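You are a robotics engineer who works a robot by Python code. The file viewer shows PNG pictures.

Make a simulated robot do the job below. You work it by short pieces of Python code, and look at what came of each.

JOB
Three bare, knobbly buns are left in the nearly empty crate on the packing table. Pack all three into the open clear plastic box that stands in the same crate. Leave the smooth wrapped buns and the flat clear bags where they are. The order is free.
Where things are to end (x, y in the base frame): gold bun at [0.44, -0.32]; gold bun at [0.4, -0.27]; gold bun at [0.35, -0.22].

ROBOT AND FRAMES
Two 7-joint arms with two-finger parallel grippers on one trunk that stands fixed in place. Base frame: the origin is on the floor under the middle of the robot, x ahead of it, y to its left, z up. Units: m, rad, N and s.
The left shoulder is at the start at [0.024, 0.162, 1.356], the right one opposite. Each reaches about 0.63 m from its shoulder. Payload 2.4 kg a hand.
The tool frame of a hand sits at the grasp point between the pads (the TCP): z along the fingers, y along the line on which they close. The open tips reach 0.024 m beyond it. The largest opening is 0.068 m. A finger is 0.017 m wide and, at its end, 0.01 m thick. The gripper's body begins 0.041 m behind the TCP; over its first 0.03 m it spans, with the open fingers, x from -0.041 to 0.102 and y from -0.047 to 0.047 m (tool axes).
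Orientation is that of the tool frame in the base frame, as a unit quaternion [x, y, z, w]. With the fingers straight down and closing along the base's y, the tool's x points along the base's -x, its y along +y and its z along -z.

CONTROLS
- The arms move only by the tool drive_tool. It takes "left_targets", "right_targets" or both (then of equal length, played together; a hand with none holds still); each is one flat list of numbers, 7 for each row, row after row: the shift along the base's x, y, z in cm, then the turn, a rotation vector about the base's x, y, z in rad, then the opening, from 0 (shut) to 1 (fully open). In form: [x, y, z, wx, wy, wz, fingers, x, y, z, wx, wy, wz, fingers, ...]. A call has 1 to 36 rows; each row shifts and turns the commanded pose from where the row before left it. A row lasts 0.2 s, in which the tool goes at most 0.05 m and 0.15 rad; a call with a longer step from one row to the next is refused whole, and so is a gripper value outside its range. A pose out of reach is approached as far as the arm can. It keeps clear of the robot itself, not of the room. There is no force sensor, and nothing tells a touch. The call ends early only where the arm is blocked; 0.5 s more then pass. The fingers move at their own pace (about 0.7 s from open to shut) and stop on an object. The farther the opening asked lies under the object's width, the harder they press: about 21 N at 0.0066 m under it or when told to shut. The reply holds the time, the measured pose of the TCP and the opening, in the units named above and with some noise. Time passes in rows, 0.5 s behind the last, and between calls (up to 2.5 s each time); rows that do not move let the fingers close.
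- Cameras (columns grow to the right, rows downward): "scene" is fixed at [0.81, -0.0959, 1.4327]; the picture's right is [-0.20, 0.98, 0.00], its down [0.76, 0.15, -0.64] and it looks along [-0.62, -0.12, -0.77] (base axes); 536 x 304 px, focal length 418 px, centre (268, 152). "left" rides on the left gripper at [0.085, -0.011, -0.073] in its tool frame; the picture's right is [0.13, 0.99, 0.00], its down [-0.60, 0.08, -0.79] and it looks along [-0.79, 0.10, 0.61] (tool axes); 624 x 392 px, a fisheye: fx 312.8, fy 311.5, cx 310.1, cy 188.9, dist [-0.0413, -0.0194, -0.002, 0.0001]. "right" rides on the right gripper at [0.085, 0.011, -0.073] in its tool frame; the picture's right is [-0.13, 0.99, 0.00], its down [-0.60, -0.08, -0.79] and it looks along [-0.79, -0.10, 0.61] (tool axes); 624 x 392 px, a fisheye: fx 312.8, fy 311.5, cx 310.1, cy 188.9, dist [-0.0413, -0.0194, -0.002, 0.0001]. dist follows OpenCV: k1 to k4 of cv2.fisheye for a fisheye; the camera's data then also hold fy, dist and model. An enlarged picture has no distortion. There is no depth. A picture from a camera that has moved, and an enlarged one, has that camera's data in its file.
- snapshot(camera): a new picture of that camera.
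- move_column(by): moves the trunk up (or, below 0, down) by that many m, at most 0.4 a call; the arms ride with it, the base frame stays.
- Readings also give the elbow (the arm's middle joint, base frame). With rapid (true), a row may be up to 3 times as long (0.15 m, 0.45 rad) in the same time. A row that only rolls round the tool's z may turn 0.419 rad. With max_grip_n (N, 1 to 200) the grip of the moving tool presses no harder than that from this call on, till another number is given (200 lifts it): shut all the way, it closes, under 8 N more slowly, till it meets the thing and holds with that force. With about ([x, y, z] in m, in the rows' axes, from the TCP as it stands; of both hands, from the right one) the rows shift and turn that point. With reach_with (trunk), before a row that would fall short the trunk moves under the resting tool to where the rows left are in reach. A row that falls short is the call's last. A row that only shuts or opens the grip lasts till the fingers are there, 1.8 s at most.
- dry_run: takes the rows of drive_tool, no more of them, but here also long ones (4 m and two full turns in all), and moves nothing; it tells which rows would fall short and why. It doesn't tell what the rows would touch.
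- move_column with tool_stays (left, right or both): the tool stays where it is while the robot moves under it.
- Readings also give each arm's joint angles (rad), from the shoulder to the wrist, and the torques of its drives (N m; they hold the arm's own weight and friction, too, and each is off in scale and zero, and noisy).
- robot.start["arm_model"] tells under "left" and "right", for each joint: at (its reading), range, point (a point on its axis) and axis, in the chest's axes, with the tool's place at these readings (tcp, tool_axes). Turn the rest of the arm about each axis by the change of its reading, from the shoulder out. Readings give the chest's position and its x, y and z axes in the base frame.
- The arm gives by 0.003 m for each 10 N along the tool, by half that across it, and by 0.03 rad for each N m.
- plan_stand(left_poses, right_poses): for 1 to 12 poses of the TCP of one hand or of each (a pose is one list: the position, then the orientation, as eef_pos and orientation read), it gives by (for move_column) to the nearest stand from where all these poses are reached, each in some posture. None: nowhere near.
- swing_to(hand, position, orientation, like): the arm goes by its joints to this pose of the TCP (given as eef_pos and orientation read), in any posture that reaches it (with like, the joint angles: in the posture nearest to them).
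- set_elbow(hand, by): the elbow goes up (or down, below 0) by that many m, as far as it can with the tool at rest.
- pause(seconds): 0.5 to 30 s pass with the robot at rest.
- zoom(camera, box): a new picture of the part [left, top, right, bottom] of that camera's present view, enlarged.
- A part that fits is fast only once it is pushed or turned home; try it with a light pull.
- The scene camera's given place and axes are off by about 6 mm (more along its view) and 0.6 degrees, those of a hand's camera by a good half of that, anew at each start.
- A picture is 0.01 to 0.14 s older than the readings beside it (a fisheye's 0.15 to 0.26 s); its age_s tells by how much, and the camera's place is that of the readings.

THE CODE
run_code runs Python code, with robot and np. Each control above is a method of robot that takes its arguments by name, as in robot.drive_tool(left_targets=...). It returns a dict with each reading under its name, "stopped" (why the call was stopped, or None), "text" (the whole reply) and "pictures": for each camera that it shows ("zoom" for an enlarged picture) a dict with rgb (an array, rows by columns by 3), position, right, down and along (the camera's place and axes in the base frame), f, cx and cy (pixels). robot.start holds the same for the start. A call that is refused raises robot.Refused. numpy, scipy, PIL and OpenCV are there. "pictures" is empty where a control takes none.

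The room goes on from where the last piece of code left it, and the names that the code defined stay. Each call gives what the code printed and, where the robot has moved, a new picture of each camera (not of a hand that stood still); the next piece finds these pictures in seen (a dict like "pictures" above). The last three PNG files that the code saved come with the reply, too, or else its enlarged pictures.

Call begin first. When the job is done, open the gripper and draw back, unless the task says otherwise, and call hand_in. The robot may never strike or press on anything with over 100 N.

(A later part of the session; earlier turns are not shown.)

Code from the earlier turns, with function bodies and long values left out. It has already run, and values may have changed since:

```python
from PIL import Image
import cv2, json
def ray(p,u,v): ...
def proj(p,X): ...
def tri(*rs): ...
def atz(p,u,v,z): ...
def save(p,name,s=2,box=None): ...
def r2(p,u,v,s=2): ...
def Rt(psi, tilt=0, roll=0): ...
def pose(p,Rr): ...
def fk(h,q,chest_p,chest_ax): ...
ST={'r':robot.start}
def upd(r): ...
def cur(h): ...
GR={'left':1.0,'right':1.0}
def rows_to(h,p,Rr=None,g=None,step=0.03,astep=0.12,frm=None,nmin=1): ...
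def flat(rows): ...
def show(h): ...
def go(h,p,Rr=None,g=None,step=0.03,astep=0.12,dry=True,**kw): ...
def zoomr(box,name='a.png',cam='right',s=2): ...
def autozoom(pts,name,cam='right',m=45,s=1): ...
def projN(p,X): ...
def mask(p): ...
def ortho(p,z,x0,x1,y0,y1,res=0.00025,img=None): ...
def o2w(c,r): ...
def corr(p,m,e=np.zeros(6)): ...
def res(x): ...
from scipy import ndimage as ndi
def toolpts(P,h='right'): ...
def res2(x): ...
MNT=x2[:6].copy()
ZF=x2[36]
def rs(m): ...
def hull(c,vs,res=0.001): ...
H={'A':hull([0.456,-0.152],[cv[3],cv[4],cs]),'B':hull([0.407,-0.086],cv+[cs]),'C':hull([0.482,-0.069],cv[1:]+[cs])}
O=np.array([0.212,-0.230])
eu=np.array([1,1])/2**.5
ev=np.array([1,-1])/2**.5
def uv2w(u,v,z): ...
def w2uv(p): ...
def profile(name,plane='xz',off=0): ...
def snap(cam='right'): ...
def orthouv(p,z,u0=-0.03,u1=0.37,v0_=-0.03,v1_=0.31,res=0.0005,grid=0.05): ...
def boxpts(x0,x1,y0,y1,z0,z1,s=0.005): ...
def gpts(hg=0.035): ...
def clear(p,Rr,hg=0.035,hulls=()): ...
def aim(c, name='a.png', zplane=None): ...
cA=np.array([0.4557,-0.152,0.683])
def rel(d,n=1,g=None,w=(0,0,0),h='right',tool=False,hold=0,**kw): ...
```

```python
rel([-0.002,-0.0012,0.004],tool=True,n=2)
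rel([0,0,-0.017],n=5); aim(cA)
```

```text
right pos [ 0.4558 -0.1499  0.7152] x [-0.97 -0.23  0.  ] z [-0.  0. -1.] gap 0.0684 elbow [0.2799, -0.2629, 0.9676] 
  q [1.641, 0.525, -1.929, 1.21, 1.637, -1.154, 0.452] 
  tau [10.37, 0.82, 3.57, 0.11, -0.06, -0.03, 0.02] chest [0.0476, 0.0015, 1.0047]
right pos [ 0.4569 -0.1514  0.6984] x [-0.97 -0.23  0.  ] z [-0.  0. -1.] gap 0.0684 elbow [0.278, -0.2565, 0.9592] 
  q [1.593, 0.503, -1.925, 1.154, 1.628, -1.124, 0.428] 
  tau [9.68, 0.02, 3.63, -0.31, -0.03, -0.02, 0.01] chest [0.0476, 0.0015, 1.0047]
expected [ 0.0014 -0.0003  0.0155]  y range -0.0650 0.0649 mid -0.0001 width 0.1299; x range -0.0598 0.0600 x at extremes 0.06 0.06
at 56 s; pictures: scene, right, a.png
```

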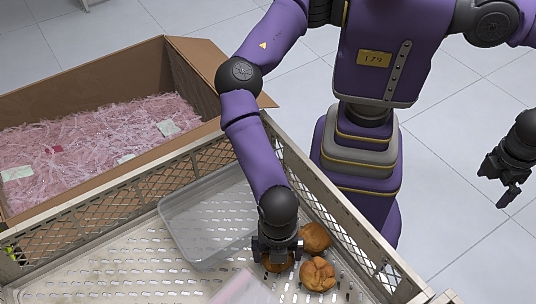

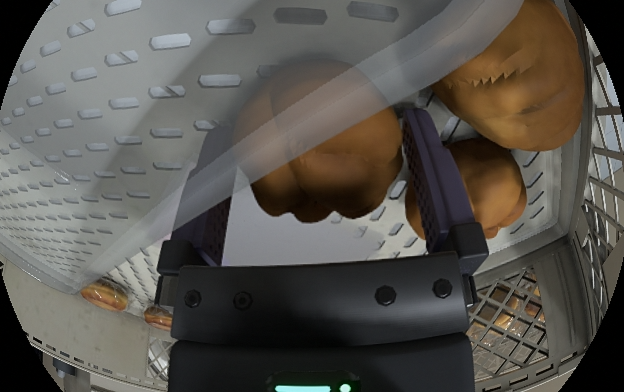

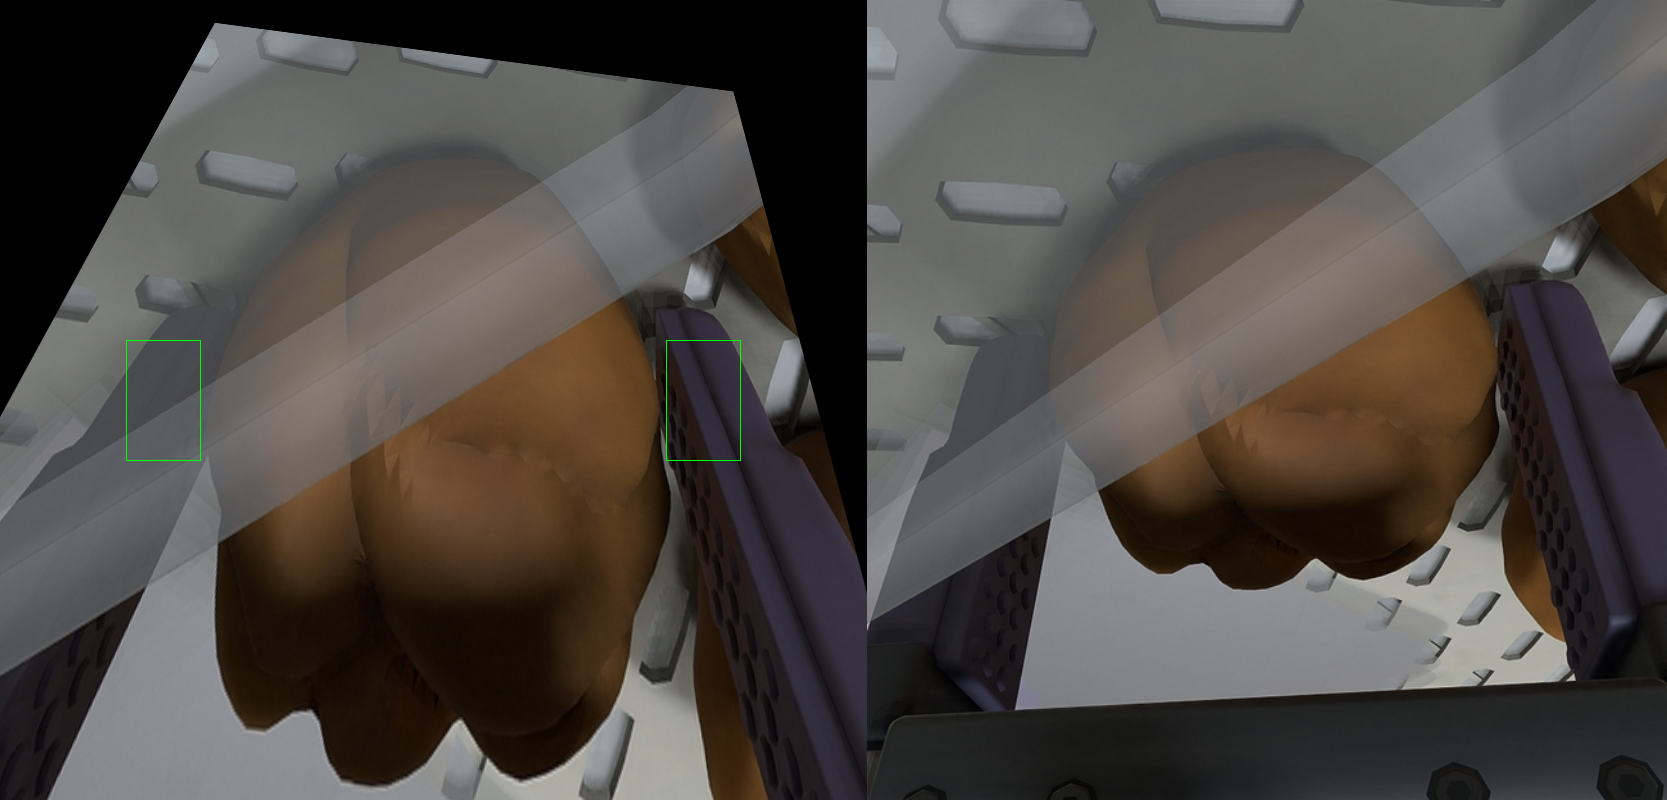

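```python
rel([0,0,-0.002])
r=rel([0,0,0],g=0.0,hold=3,max_grip_n=9)
ZG=cur('right')[0][2]
rel([0,0,0.025],n=4)
```

```text
right pos [ 0.4572 -0.1513  0.6973] x [-0.97 -0.23  0.  ] z [-0.  0. -1.] gap 0.0684 elbow [0.2775, -0.2582, 0.9603] 
  q [1.59, 0.501, -1.927, 1.154, 1.625, -1.121, 0.431] 
  tau [9.68, -0.12, 3.29, -0.04, -0.09, 0.03, 0.05] chest [0.0476, 0.0015, 1.0047]
right pos [ 0.4567 -0.1515  0.6974] x [-0.97 -0.23  0.  ] z [-0. -0. -1.] gap 0.0203 elbow [0.2791, -0.2546, 0.9597] 
  q [1.59, 0.503, -1.923, 1.161, 1.614, -1.124, 0.44] 
  tau [10.27, 0.37, 3.3, 0.01, -0.05, -0.08, 0.03] chest [0.0476, 0.0015, 1.0047]
right pos [ 0.4572 -0.1519  0.7214] x [-0.97 -0.23  0.  ] z [-0.  0. -1.] gap 0.0154 elbow [0.2793, -0.2641, 0.9725] 
  q [1.648, 0.543, -1.902, 1.232, 1.621, -1.178, 0.461] 
  tau [9.67, 0.01, 3.72, -0.24, -0.01, -0.11, 0.0] chest [0.0477, 0.0014, 1.0047]
at 62 s; pictures: scene, right
```

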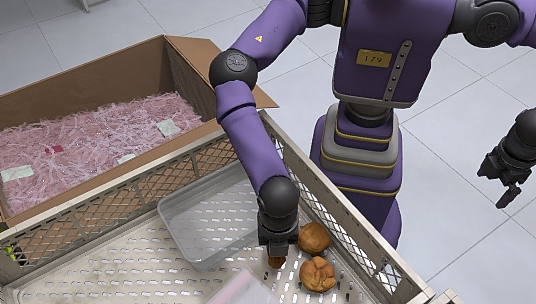

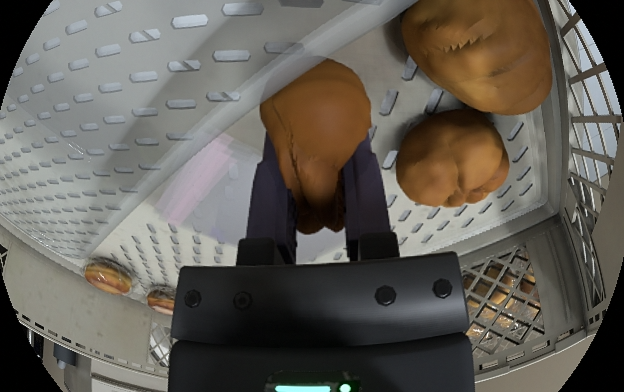

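```python
rel([0,0,-0.023],n=3)
rel([0,0,0],g=0.72,hold=3)
upd(robot.pause(seconds=1)); show('right')
q=zoomr([210,30,430,250],'a.png',s=1)
```

```text
right pos [ 0.4564 -0.1513  0.6967] x [-0.97 -0.23  0.  ] z [-0.  0. -1.] gap 0.0144 elbow [0.2805, -0.2559, 0.9623] 
  q [1.611, 0.499, -1.953, 1.164, 1.642, -1.114, 0.436] 
  tau [9.91, 0.21, 3.11, 0.1, -0.11, 0.01, 0.06] chest [0.0475, 0.001, 1.0036]
right pos [ 0.4563 -0.1495  0.6976] x [-0.97 -0.23  0.  ] z [-0.  0. -1.] gap 0.0496 elbow [0.2801, -0.2587, 0.9616] 
  q [1.613, 0.503, -1.955, 1.176, 1.635, -1.11, 0.449] 
  tau [10.05, 0.25, 3.49, -0.1, -0.05, -0.05, 0.03] chest [0.0474, 0.001, 1.0036]
right pos [ 0.4563 -0.1495  0.6976] x [-0.97 -0.23  0.  ] z [-0.  0. -1.] gap 0.0496 elbow [0.2801, -0.2587, 0.9616] 
  q [1.613, 0.503, -1.955, 1.176, 1.635, -1.11, 0.449] 
  tau [9.95, 0.48, 3.39, -0.21, -0.03, -0.06, 0.01] chest [0.0474, 0.001, 1.0036]
at 66 s; pictures: scene, right, a.png
```

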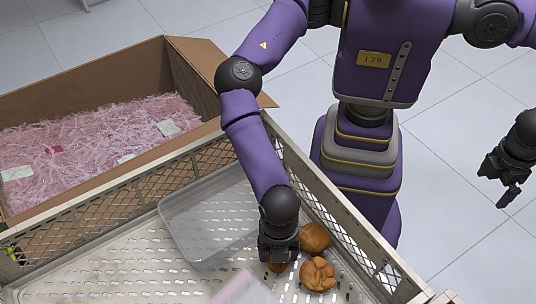

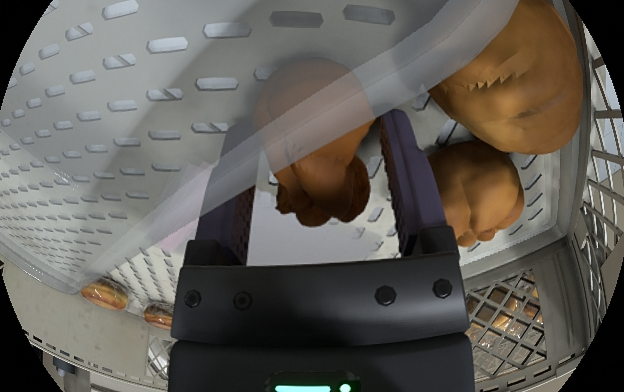

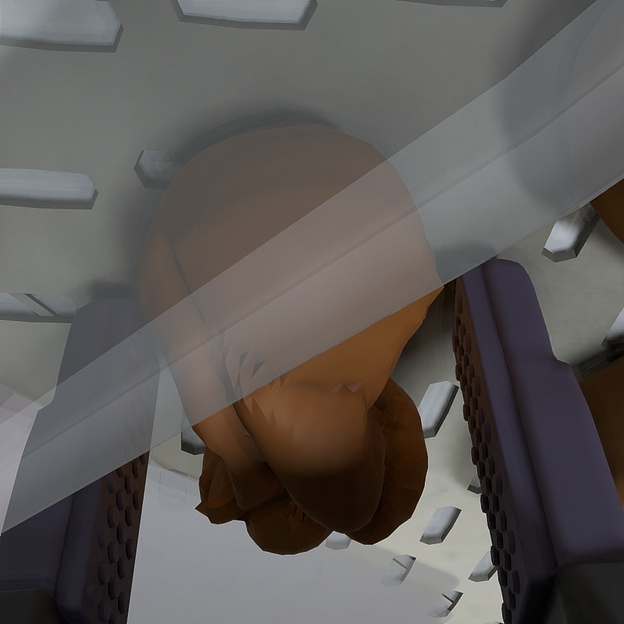

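```python
rel([0,0,0],g=1.0,hold=1)
ims=[]
for t in (1,10,30):
    upd(robot.pause(seconds=t)); ims.append(robot.zoom(camera='right',box=[210,30,430,250])['pictures']['zoom']['rgb'])
Image.fromarray(np.hstack(ims)).save('a.png')
```

```text
right pos [ 0.4566 -0.1499  0.6979] x [-0.97 -0.23  0.  ] z [-0.  0. -1.] gap 0.0678 elbow [0.2801, -0.2587, 0.9616] 
  q [1.614, 0.503, -1.953, 1.175, 1.637, -1.112, 0.445] 
  tau [10.04, 0.33, 3.29, -0.09, -0.04, -0.06, 0.04] chest [0.0474, 0.001, 1.0036]
at 108 s; pictures: scene, right, a.png
```

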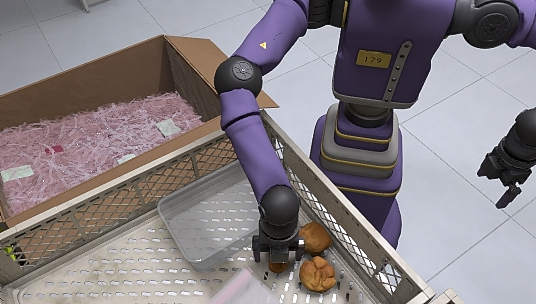

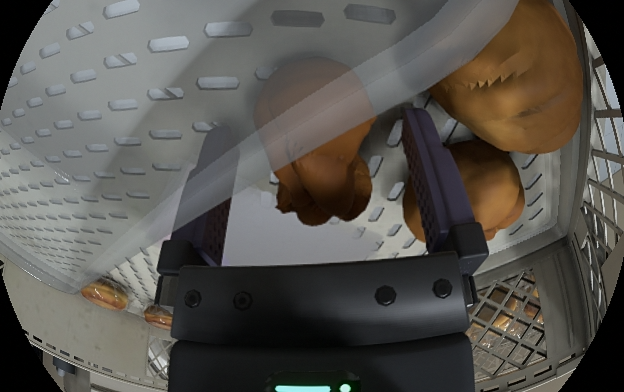

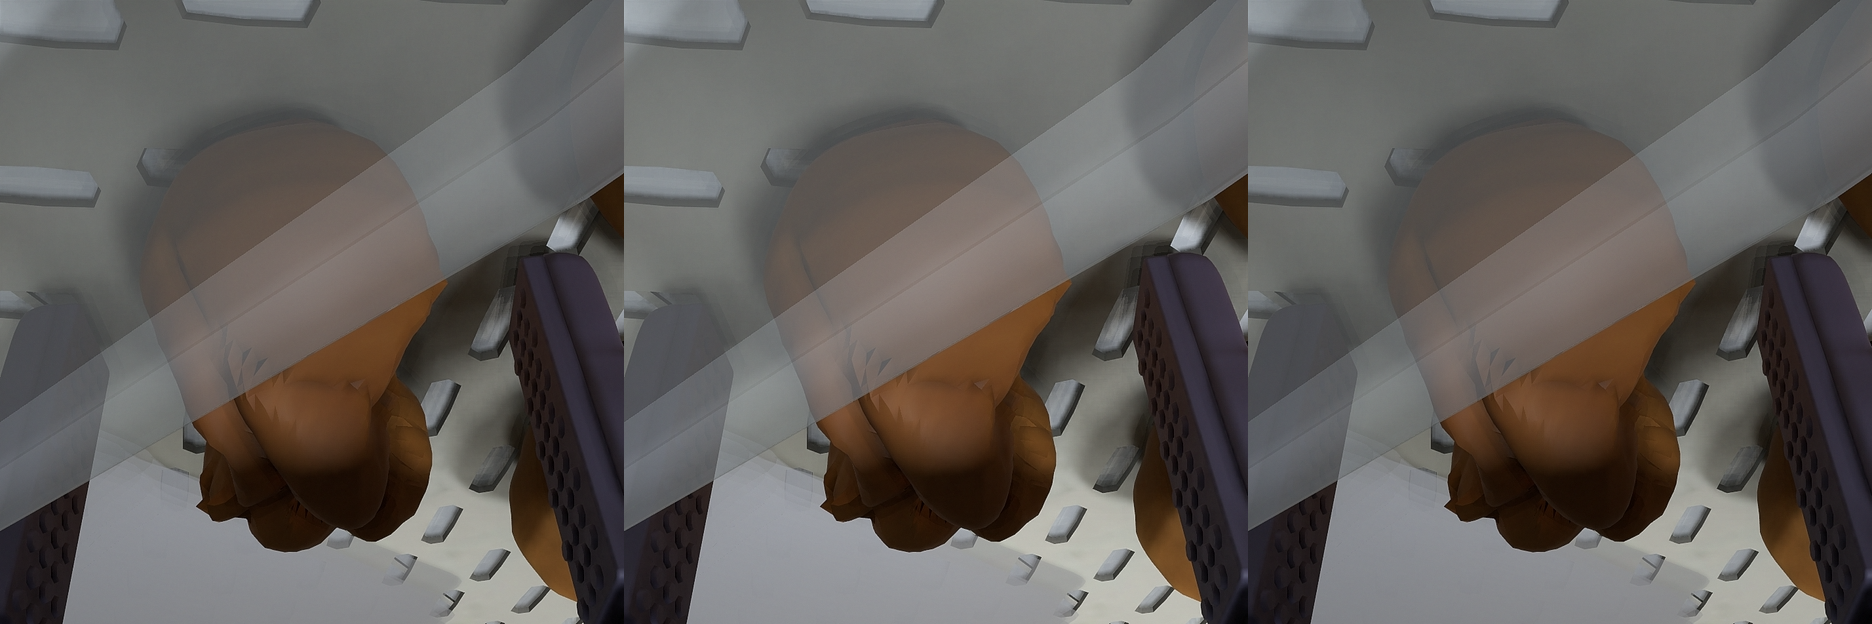

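```python
rel([0,0,0.07],n=5)
go('right',[0.44,-0.15,0.83],Rt(193,8)); 
go('right',[0.45,-0.13,0.83],Rt(240,15)); upd(robot.pause(seconds=0.5)); a1=autozoom([cA],'a.png',m=85)
a2=zoomr([250,220,310,285],'b.png','scene',2)
```

```text
right pos [ 0.4557 -0.1518  0.7678] x [-0.97 -0.23  0.  ] z [-0.  0. -1.] gap 0.0678 elbow [0.2749, -0.2731, 0.9961] 
  q [1.77, 0.586, -1.894, 1.332, 1.667, -1.272, 0.494] 
  tau [9.4, -0.34, 3.87, -0.35, 0.03, -0.09, 0.0] chest [0.0473, 0.0009, 1.0036]
right pos [ 0.4399 -0.1513  0.8305] x [-0.97 -0.22  0.13] z [-0.13 -0.03 -0.99] gap 0.0678 elbow [0.2734, -0.2721, 1.0294] 
  q [1.915, 0.574, -1.873, 1.326, 1.827, -1.518, 0.48] 
  tau [10.14, 0.2, 3.73, -0.16, 0.0, -0.18, 0.07] chest [0.0473, 0.001, 1.004]
right pos [ 0.4499 -0.1283  0.8314] x [-0.48 -0.84  0.26] z [-0.13 -0.23 -0.96] gap 0.0678 elbow [0.2948, -0.2264, 1.03] 
  q [1.925, 0.367, -1.911, 1.189, 1.758, -1.634, -0.279] 
  tau [9.84, -0.25, 3.63, -0.52, -0.07, -0.26, 0.02] chest [0.0491, 0.002, 0.9986]
at 112 s; pictures: scene, right, a.png, b.png
```

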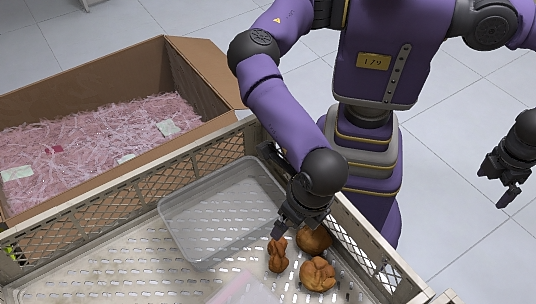

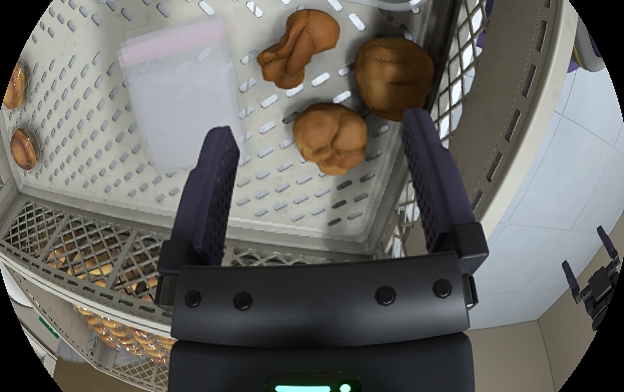

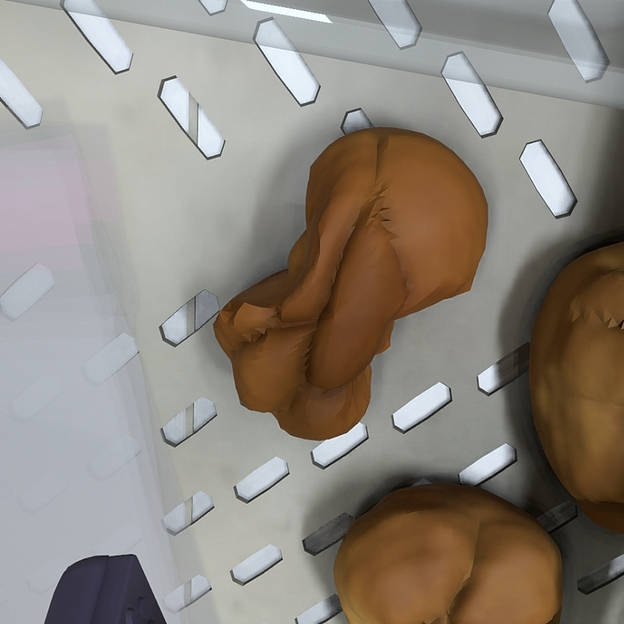

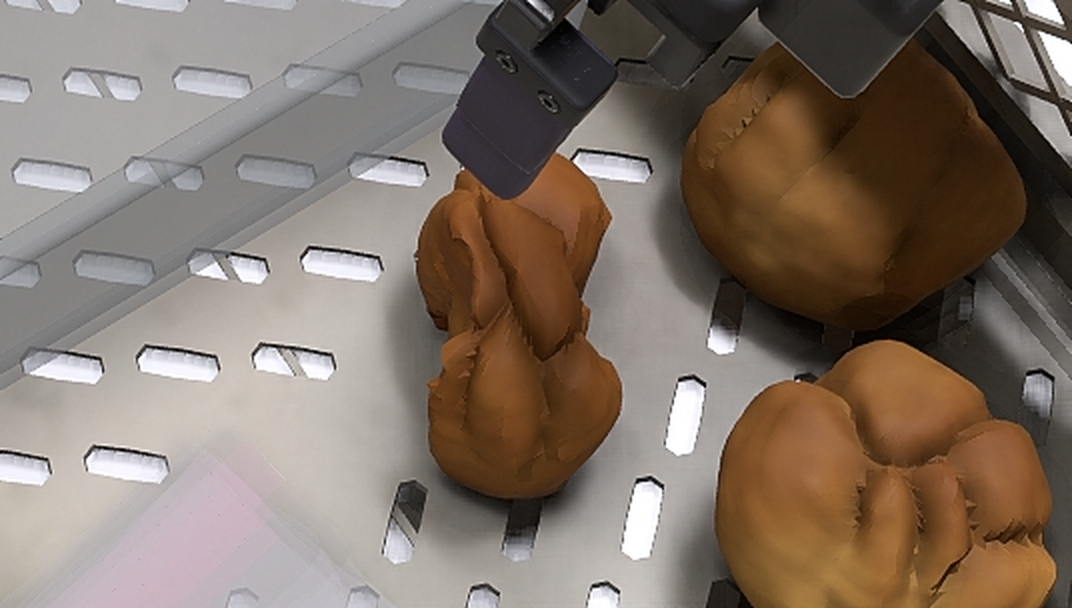

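```python
o,xs,ys=ortho(corr(a1,MNT),0.686,0.40,0.51,-0.21,-0.09,0.0002)
m=mask({'rgb':o}); lab,_=ndi.label(m); l=lab[int((0.51-0.456)/0.0002),int((-0.09+0.151)/0.0002)]
i,j=np.nonzero(lab==l); P=np.c_[xs[i],ys[j]]; Mx=Rt(193).as_matrix()
T=(P-[0.4567,-0.1512])@Mx[:2,:2]
for t in np.arange(-0.04,0.045,0.005):
    s=np.abs(T[:,0]-t)<0.0005
    if s.any(): print('%.3f  %.4f %.4f w %.4f'%(t,T[s,1].min(),T[s,1].max(),np.ptp(T[s,1])))
go('right',[0.4567,-0.1512,0.82],Rt(193),g=0.8)
go('right',[0.4567,-0.1512,0.74],Rt(193),step=0.02)
go('right',[0.4567,-0.1512,0.697],Rt(193),step=0.01)
```

```text
-0.035  -0.0012 0.0006 w 0.0018
-0.030  -0.0076 0.0182 w 0.0259
-0.025  -0.0166 0.0216 w 0.0382
-0.020  -0.0175 0.0230 w 0.0404
-0.015  -0.0165 0.0225 w 0.0390
-0.010  -0.0145 0.0196 w 0.0341
-0.005  -0.0123 0.0162 w 0.0285
-0.000  -0.0124 0.0174 w 0.0298
0.005  -0.0124 0.0152 w 0.0276
0.010  -0.0156 0.0180 w 0.0336
0.015  -0.0182 0.0206 w 0.0388
0.020  -0.0183 0.0234 w 0.0417
0.025  -0.0169 0.0217 w 0.0387
0.030  -0.0133 0.0198 w 0.0330
0.035  -0.0068 0.0156 w 0.0224
right pos [ 0.4577 -0.1515  0.8173] x [-0.98 -0.22  0.  ] z [ 0.   -0.01 -1.  ] gap 0.0557 elbow [0.2722, -0.2756, 1.0253] 
  q [1.946, 0.602, -1.909, 1.382, 1.765, -1.381, 0.515] 
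  tau [10.12, 0.19, 3.83, -0.21, -0.04, -0.12, 0.08] chest [0.051, 0.0005, 0.9928]
right pos [ 0.4531 -0.1497  0.7432] x [-0.97 -0.23 -0.  ] z [ 0.  0. -1.] gap 0.0543 elbow [0.2735, -0.2718, 0.9887] 
  q [1.768, 0.569, -1.965, 1.33, 1.681, -1.199, 0.51] 
  tau [10.37, 0.56, 3.72, -0.03, -0.1, 0.01, 0.08] chest [0.0489, 0.001, 0.9962]
right pos [ 0.4604 -0.1524  0.6942] x [-0.97 -0.23 -0.  ] z [-0.  0. -1.] gap 0.0543 elbow [0.282, -0.2504, 0.9601] 
  q [1.593, 0.482, -1.957, 1.117, 1.653, -1.1, 0.414] 
  tau [10.73, 0.97, 3.19, 0.06, -0.12, 0.03, 0.07] chest [0.0464, 0.0007, 1.0062]
at 117 s; pictures: scene, right
```

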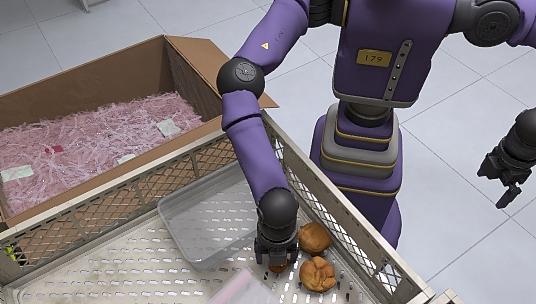

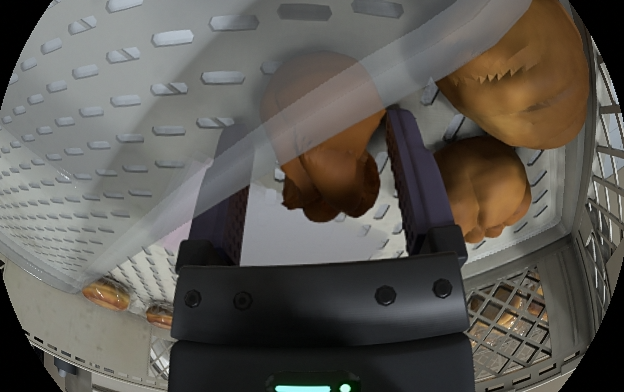

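```python
_go=go
def go(h,p,Rr=None,g=None,step=0.03,astep=0.12,**kw):
    rows=rows_to(h,p,Rr,g,step,astep)
    if g is not None: GR[h]=g
    t=robot.dry_run(**{h+'_targets':flat(rows[:36])})['text']
    if 'every row is in reach' not in t:
        print('DRY:',t); raise RuntimeError('out of reach')
    for i in range(0,len(rows),36):
        r=upd(robot.drive_tool(**{h+'_targets':flat(rows[i:i+36])},**kw))
        if r['stopped']: print('STOPPED',r['stopped']); raise RuntimeError('stopped')
    upd(robot.pause(seconds=0.5)); show(h); return r
upd(robot.pause(seconds=0.5))
go('right',[0.4565,-0.150,0.697],Rt(193))
rel([0,0,0],g=0.5,hold=1,max_grip_n=3)
rel([0,0,0],g=0.35,hold=2,max_grip_n=3)
q1=robot.zoom(camera='right',box=[210,30,430,250])['pictures']['zoom']['rgb']
rel([0,0,0.015],n=4,hold=2)
q2=robot.zoom(camera='right',box=[210,30,430,250])['pictures']['zoom']['rgb']
Image.fromarray(np.hstack([q1,q2])).save('a.png')
```

```text
right pos [ 0.4545 -0.152   0.697 ] x [-0.98 -0.22 -0.  ] z [ 0.  0. -1.] gap 0.0543 elbow [0.28, -0.2523, 0.9624] 
  q [1.606, 0.497, -1.963, 1.166, 1.639, -1.1, 0.459] 
  tau [10.08, 0.19, 3.31, -0.19, -0.05, -0.04, 0.0] chest [0.0463, 0.0007, 1.0062]
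right pos [ 0.4546 -0.1518  0.6968] x [-0.98 -0.22  0.  ] z [-0. -0. -1.] gap 0.0344 elbow [0.2819, -0.2522, 0.9633] 
  q [1.606, 0.494, -1.962, 1.164, 1.635, -1.103, 0.459] 
  tau [9.77, 0.88, 3.26, 0.01, -0.05, 0.0, 0.05] chest [0.0463, 0.0007, 1.0062]
right pos [ 0.4544 -0.1517  0.6973] x [-0.98 -0.22  0.  ] z [-0. -0. -1.] gap 0.0258 elbow [0.2802, -0.2552, 0.9635] 
  q [1.607, 0.496, -1.962, 1.169, 1.632, -1.103, 0.464] 
  tau [9.97, 0.53, 3.49, -0.29, -0.03, -0.04, 0.0] chest [0.0463, 0.0007, 1.0062]
right pos [ 0.4557 -0.15    0.7112] x [-0.98 -0.22  0.  ] z [-0.   -0.01 -1.  ] gap 0.0238 elbow [0.2812, -0.2606, 0.9729] 
  q [1.642, 0.513, -1.951, 1.21, 1.635, -1.14, 0.482] 
  tau [9.94, 0.3, 3.43, -0.21, -0.06, -0.03, 0.03] chest [0.0463, 0.0007, 1.0062]
at 124 s; pictures: scene, right, a.png
```

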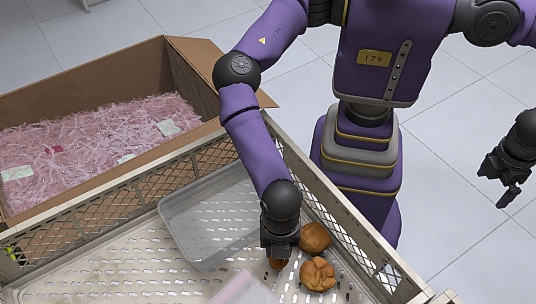

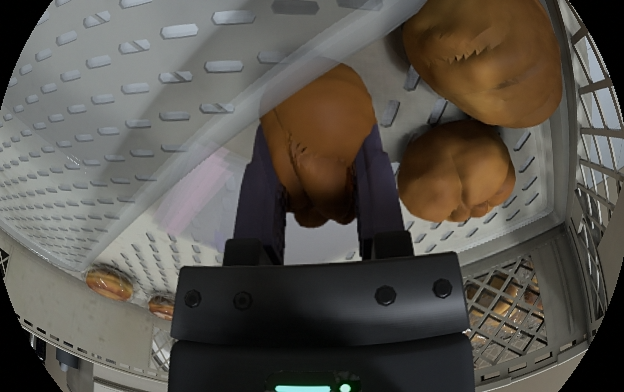

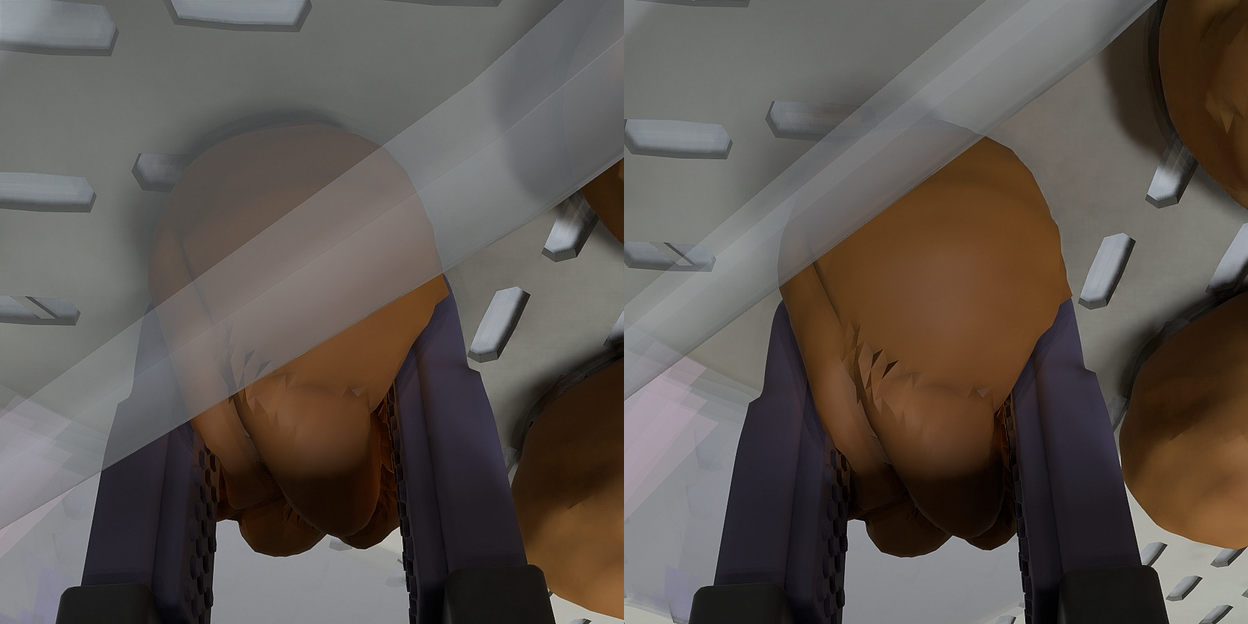

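```python
tA=np.array([0.4415,-0.3215,0.70]); print(w2uv(tA),clear(tA,Rt(285),hg=0.027))
go('right',[0.456,-0.151,0.80],Rt(193),step=0.015)
go('right',[0.44,-0.25,0.81],Rt(260),step=0.02,astep=0.1)
go('right',[tA[0],tA[1],0.79],Rt(285),step=0.02,astep=0.1)
print(robot.dry_run(right_targets=flat(rows_to('right',tA,Rt(285))))['text'])
```

```text
[0.0976 0.227 ] {'fing': 'w59 b13 f9', 'mount': 'w57 b11 f59', 'rail': 'w55 b4 f74', 'motor': 'w92 b45 f74', 'wrist': 'w61 b45 f118', 'cam': 'w15 b27 f99'}
right pos [ 0.4543 -0.1516  0.801 ] x [-0.97 -0.23 -0.01] z [ 0.01  0.   -1.  ] gap 0.0244 elbow [0.272, -0.276, 1.0169] 
  q [1.89, 0.604, -1.927, 1.381, 1.738, -1.318, 0.506] 
  tau [9.6, -0.23, 3.94, -0.37, -0.07, -0.04, 0.02] chest [0.0488, 0.0011, 0.999]
right pos [ 0.4408 -0.2491  0.81  ] x [-0.17 -0.98  0.  ] z [-0. -0. -1.] gap 0.0244 elbow [0.2349, -0.3324, 1.014] 
  q [1.857, 0.88, -1.852, 1.401, 1.672, -1.396, -0.894] 
  tau [9.11, -0.21, 3.99, -0.1, -0.1, -0.06, 0.02] chest [0.046, 0.0011, 1.0041]
right pos [ 0.443  -0.3233  0.7896] x [ 0.26 -0.97 -0.  ] z [-0.01  0.   -1.  ] gap 0.0244 elbow [0.2208, -0.342, 1.0007] 
  q [1.765, 0.953, -1.813, 1.169, 1.676, -1.37, -1.628] 
  tau [8.87, 0.03, 3.8, -0.15, -0.08, -0.05, 0.05] chest [0.0459, 0.0008, 1.0041]
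every row is in reach
at 132 s; pictures: scene, right
```

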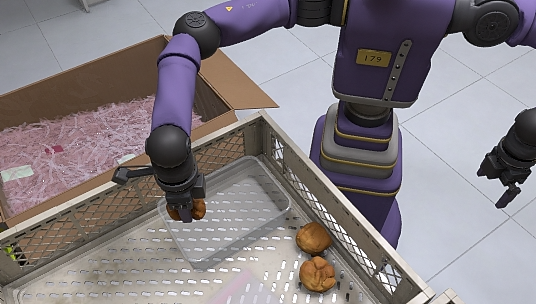

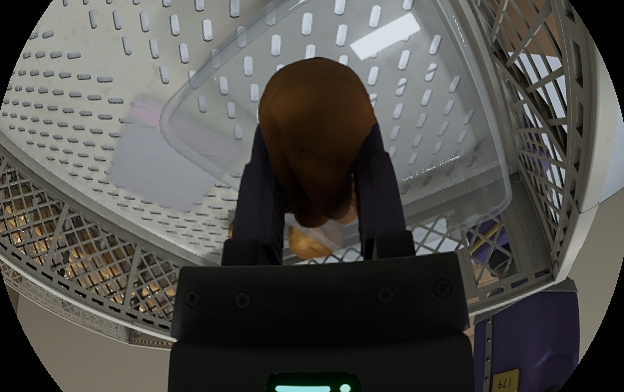

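```python
tA=uv2w(0.098,0.2235,0.70); print(tA,clear(tA,Rt(295),hg=0.025))
go('right',[tA[0],tA[1],0.775],Rt(295),step=0.01,astep=0.06)
go('right',[tA[0],tA[1],0.715],Rt(295),step=0.01)
go('right',[tA[0],tA[1],0.6995],Rt(295),step=0.004)
q=zoomr([180,0,460,270],'a.png',s=1)
```

```text
[ 0.43933483 -0.3187419   0.7       ] {'fing': 'w60 b22 f9', 'mount': 'w59 b20 f59', 'rail': 'w56 b12 f74', 'motor': 'w88 b50 f74', 'wrist': 'w62 b45 f118', 'cam': 'w31 b28 f99'}
right pos [ 0.4395 -0.3172  0.7749] x [ 0.43 -0.91  0.  ] z [ 0. -0. -1.] gap 0.0244 elbow [0.2182, -0.3437, 0.993] 
  q [1.728, 0.967, -1.808, 1.223, 1.646, -1.325, -1.759] 
  tau [8.81, 0.2, 3.82, -0.06, -0.07, -0.03, 0.04] chest [0.0459, 0.0008, 1.0041]
right pos [ 0.4385 -0.3198  0.7152] x [ 0.42 -0.91 -0.  ] z [-0.  0. -1.] gap 0.0244 elbow [0.2277, -0.3324, 0.9655] 
  q [1.574, 0.888, -1.845, 1.077, 1.672, -1.161, -1.824] 
  tau [9.06, 1.38, 3.41, -0.15, -0.08, -0.04, 0.02] chest [0.0463, -0.0006, 1.008]
right pos [ 0.4397 -0.318   0.7009] x [ 0.42 -0.91 -0.  ] z [-0.  0. -1.] gap 0.0244 elbow [0.2321, -0.3245, 0.961] 
  q [1.527, 0.852, -1.836, 1.021, 1.676, -1.127, -1.843] 
  tau [8.47, 1.31, 3.07, -0.08, -0.07, -0.03, 0.02] chest [0.0461, -0.0004, 1.008]
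at 137 s; pictures: scene, right, a.png
```

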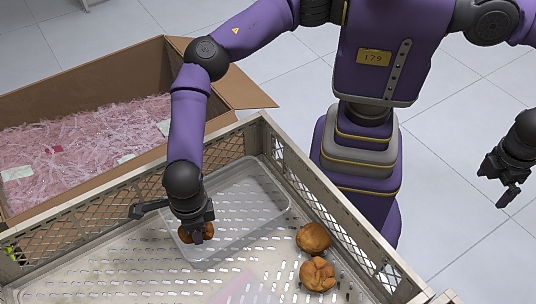

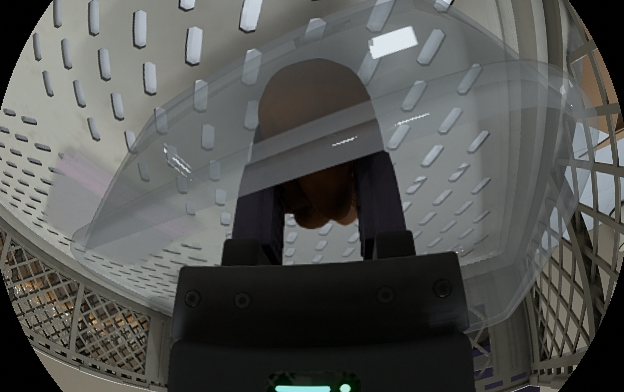

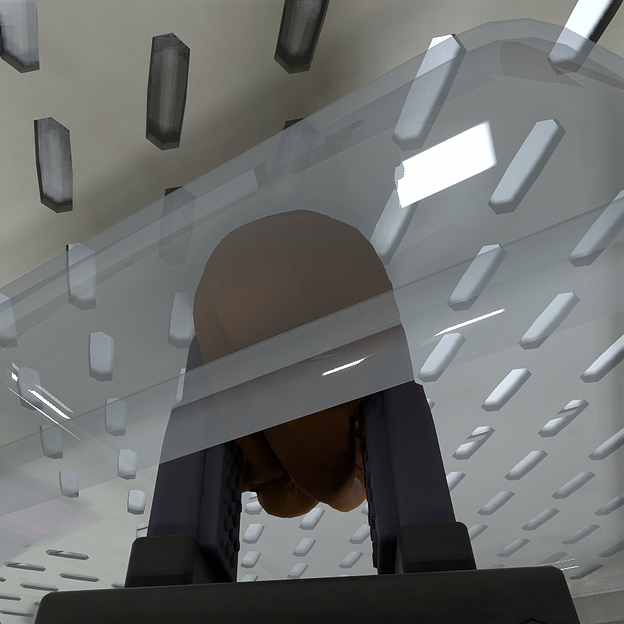

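```python
rel([0,0,-0.002],hold=1)
rel([0,0,0],g=0.75,hold=4)
upd(robot.pause(seconds=0.5)); show('right')
q=zoomr([180,0,460,270],'a.png',s=1)
assert ST['r']['right_finger_gap']>0.045
rel([0,0,0.04],n=5); rel([0,0,0.09],n=5,hold=1)
q=zoomr([150,190,250,275],'b.png','scene',2)
```

```text
right pos [ 0.4395 -0.3173  0.6996] x [ 0.42 -0.91 -0.  ] z [-0.  0. -1.] gap 0.0244 elbow [0.2321, -0.3224, 0.9594] 
  q [1.522, 0.846, -1.834, 1.012, 1.677, -1.126, -1.847] 
  tau [8.27, 0.58, 2.87, -0.1, -0.05, 0.01, 0.03] chest [0.0459, -0.0004, 1.008]
right pos [ 0.4399 -0.3186  0.6974] x [ 0.42 -0.91 -0.  ] z [-0.  0. -1.] gap 0.0507 elbow [0.2316, -0.3211, 0.9571] 
  q [1.518, 0.845, -1.834, 1.007, 1.679, -1.124, -1.848] 
  tau [8.9, 1.57, 3.08, -0.36, -0.08, -0.04, 0.03] chest [0.0463, -0.0005, 1.008]
right pos [ 0.4399 -0.3186  0.6974] x [ 0.42 -0.91 -0.  ] z [-0.  0. -1.] gap 0.0507 elbow [0.2316, -0.3211, 0.9571] 
  q [1.518, 0.845, -1.834, 1.007, 1.679, -1.124, -1.848] 
  tau [8.93, 1.38, 3.16, -0.33, -0.08, -0.04, 0.03] chest [0.0463, -0.0005, 1.008]
right pos [ 0.4397 -0.3198  0.7383] x [ 0.42 -0.91 -0.  ] z [-0.  0. -1.] gap 0.0507 elbow [0.2257, -0.3367, 0.9747] 
  q [1.621, 0.918, -1.813, 1.134, 1.649, -1.229, -1.796] 
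  tau [8.67, 0.52, 3.67, -0.4, -0.02, -0.04, -0.02] chest [0.0462, -0.0005, 1.008]
right pos [ 0.438  -0.321   0.8284] x [ 0.42 -0.91 -0.  ] z [-0.  0. -1.] gap 0.0507 elbow [0.2126, -0.3479, 1.0158] 
  q [1.906, 0.99, -1.845, 1.253, 1.698, -1.461, -1.763] 
  tau [8.02, -1.34, 4.01, -0.28, -0.04, -0.05, 0.0] chest [0.0467, -0.0001, 1.002]
at 142 s; pictures: scene, right, a.png, b.png
```

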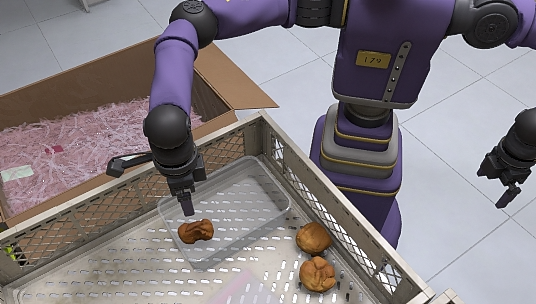

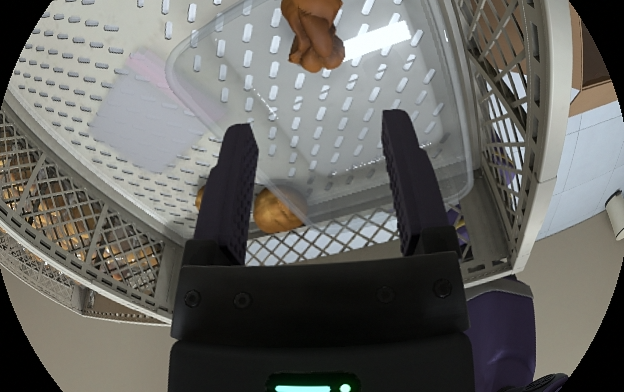

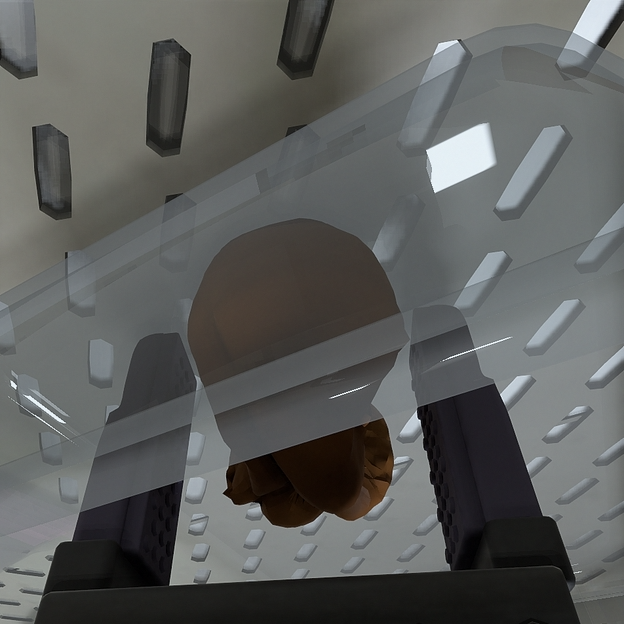

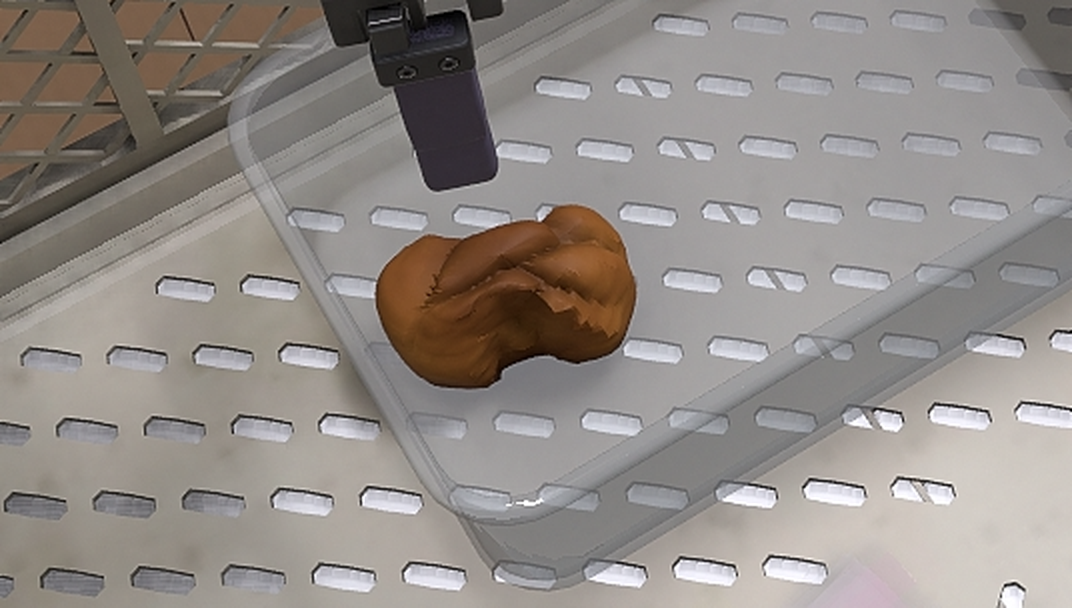

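```python
cC=np.array([0.481,-0.0695,0.683])
go('right',[0.44,-0.22,0.85],Rt(270),g=1.0,max_grip_n=3)
go('right',[0.481,-0.0695,0.84],Rt(245))
print(robot.dry_run(right_targets=flat(rows_to('right',[0.481,-0.0695,0.696],Rt(245))))['text'])
```

```text
right pos [ 0.4396 -0.2156  0.8512] x [ 0.   -1.    0.01] z [-0.   -0.01 -1.  ] gap 0.0676 elbow [0.2422, -0.3207, 1.0332] 
  q [1.96, 0.824, -1.824, 1.466, 1.717, -1.497, -0.953] 
  tau [9.0, -0.81, 3.98, -0.22, -0.07, -0.04, 0.01] chest [0.0476, 0.0, 1.0031]
right pos [ 0.4813 -0.0689  0.8392] x [-0.42 -0.91 -0.01] z [ 0.01  0.   -1.  ] gap 0.0676 elbow [0.2987, -0.2036, 1.0241] 
  q [1.887, 0.281, -1.801, 1.066, 1.778, -1.459, -0.375] 
  tau [10.69, 0.62, 3.41, -0.32, -0.08, -0.08, 0.0] chest [0.0483, 0.0006, 1.0003]
every row is in reach
at 146 s; pictures: scene, right
```

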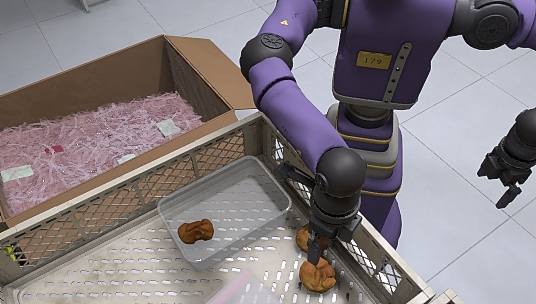

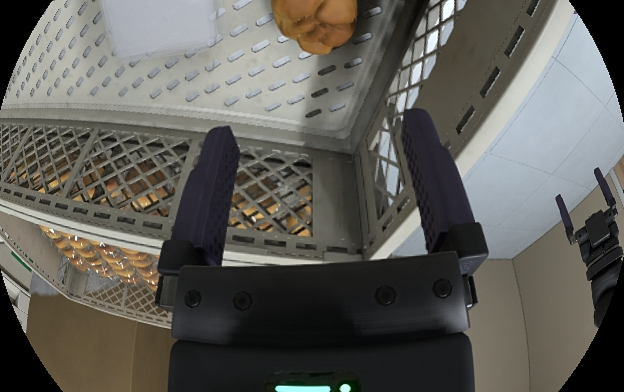

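```python
go('right',[0.481,-0.0695,0.77],Rt(245),step=0.015)
go('right',[0.481,-0.0695,0.738],Rt(245),step=0.008); aim(cC)
```

```text
right pos [ 0.4827 -0.0704  0.7702] x [-0.43 -0.91 -0.  ] z [-0.  0. -1.] gap 0.0676 elbow [0.2996, -0.1978, 0.9839] 
  q [1.723, 0.253, -1.824, 1.0, 1.693, -1.337, -0.394] 
  tau [10.67, 0.14, 3.22, -0.16, -0.05, -0.07, 0.03] chest [0.0484, 0.0006, 1.0003]
right pos [ 0.481  -0.07    0.7378] x [-0.43 -0.91 -0.  ] z [-0.  0. -1.] gap 0.0676 elbow [0.3002, -0.1931, 0.9668] 
  q [1.646, 0.23, -1.833, 0.949, 1.656, -1.279, -0.41] 
  tau [10.8, 0.33, 3.21, -0.11, -0.07, -0.05, 0.02] chest [0.0484, 0.0006, 1.0003]
expected [-0.0004  0.0001  0.0548]  y range -0.0316 0.0334 mid 0.0009 width 0.0649; x range -0.0454 0.0327 x at extremes 0.0081 0.0047
at 151 s; pictures: scene, right, a.png
```

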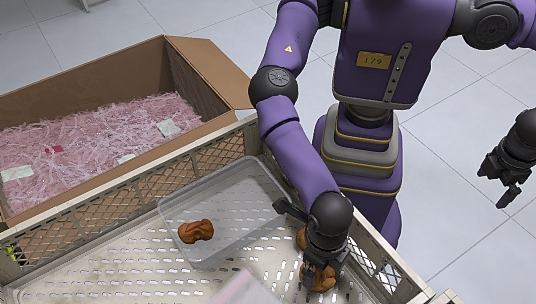

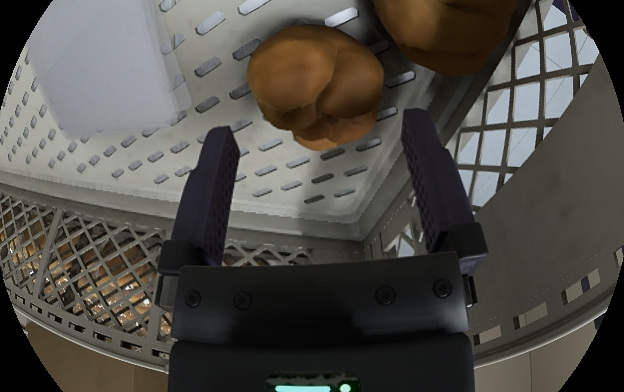

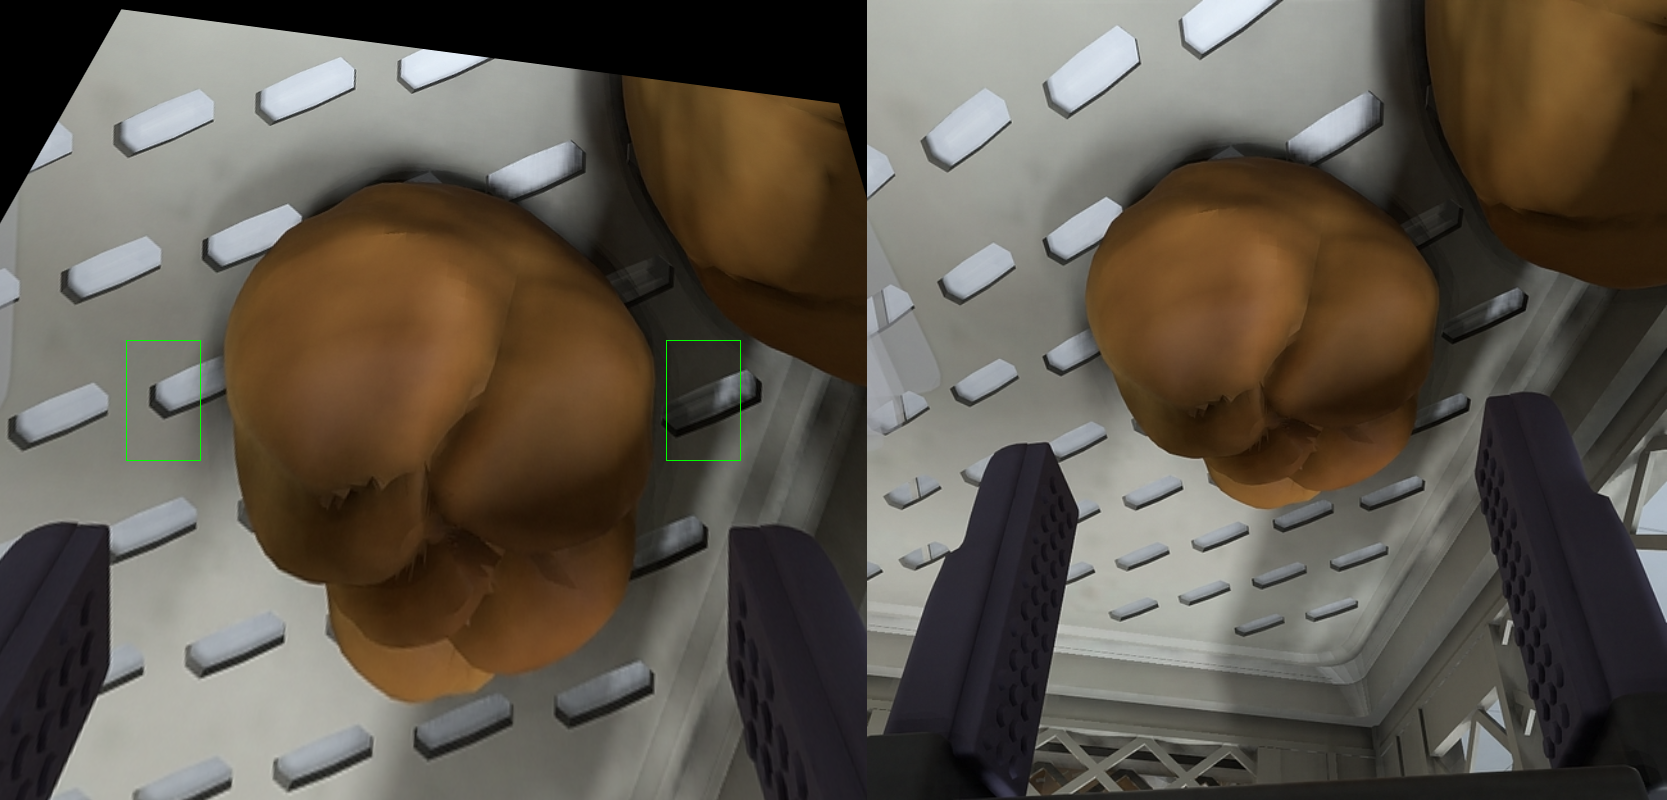

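```python
rel([0.001,0.0006,0.024],tool=True,n=6); m=aim(cC,'b.png')
rel([0,float(np.clip(m,-0.002,0.002)),0.002],tool=True,n=1)
p,_=cur('right'); rel([0,0,0.695-p[2]],n=6); aim(cC); show('right')
```

```text
right pos [ 0.4777 -0.0708  0.7138] x [-0.43 -0.91 -0.  ] z [-0.  0. -1.] gap 0.0676 elbow [0.2991, -0.1864, 0.9533] 
  q [1.585, 0.209, -1.836, 0.897, 1.632, -1.237, -0.431] 
  tau [10.62, 0.41, 2.8, 0.09, -0.12, -0.02, 0.07] chest [0.0484, 0.0007, 1.0003]
expected [-0.0027 -0.0023  0.031 ]  y range -0.0346 0.0317 mid -0.0014 width 0.0663; x range -0.0519 0.0317 x at extremes 0.0008 0.0015
right pos [ 0.4813 -0.0708  0.7123] x [-0.43 -0.91 -0.  ] z [-0.  0. -1.] gap 0.0676 elbow [0.2957, -0.1852, 0.9527] 
  q [1.578, 0.199, -1.834, 0.871, 1.634, -1.236, -0.447] 
  tau [10.59, 0.04, 2.91, 0.17, -0.09, -0.03, 0.06] chest [0.0484, 0.0007, 1.0003]
right pos [ 0.4813 -0.0715  0.6937] x [-0.43 -0.9   0.  ] z [-0.  0. -1.] gap 0.0676 elbow [0.2938, -0.1753, 0.9394] 
  q [1.525, 0.161, -1.829, 0.78, 1.625, -1.208, -0.49] 
  tau [10.93, -0.19, 2.66, 0.28, -0.1, -0.03, 0.07] chest [0.0484, 0.0007, 1.0003]
expected [-0.0015  0.0012  0.011 ]  y range -0.0343 0.0346 mid 0.0002 width 0.0688; x range -0.0579 0.0324 x at extremes -0.0051 -0.001
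right pos [ 0.4814 -0.0714  0.694 ] x [-0.43 -0.91 -0.  ] z [-0.  0. -1.] gap 0.0676 elbow [0.2938, -0.1753, 0.9394] 
  q [1.527, 0.161, -1.831, 0.782, 1.623, -1.208, -0.489] 
  tau [10.81, -0.06, 2.63, -0.15, -0.07, -0.05, 0.03] chest [0.0483, 0.0007, 1.0003]
at 156 s; pictures: scene, right, b.png, a.png
```

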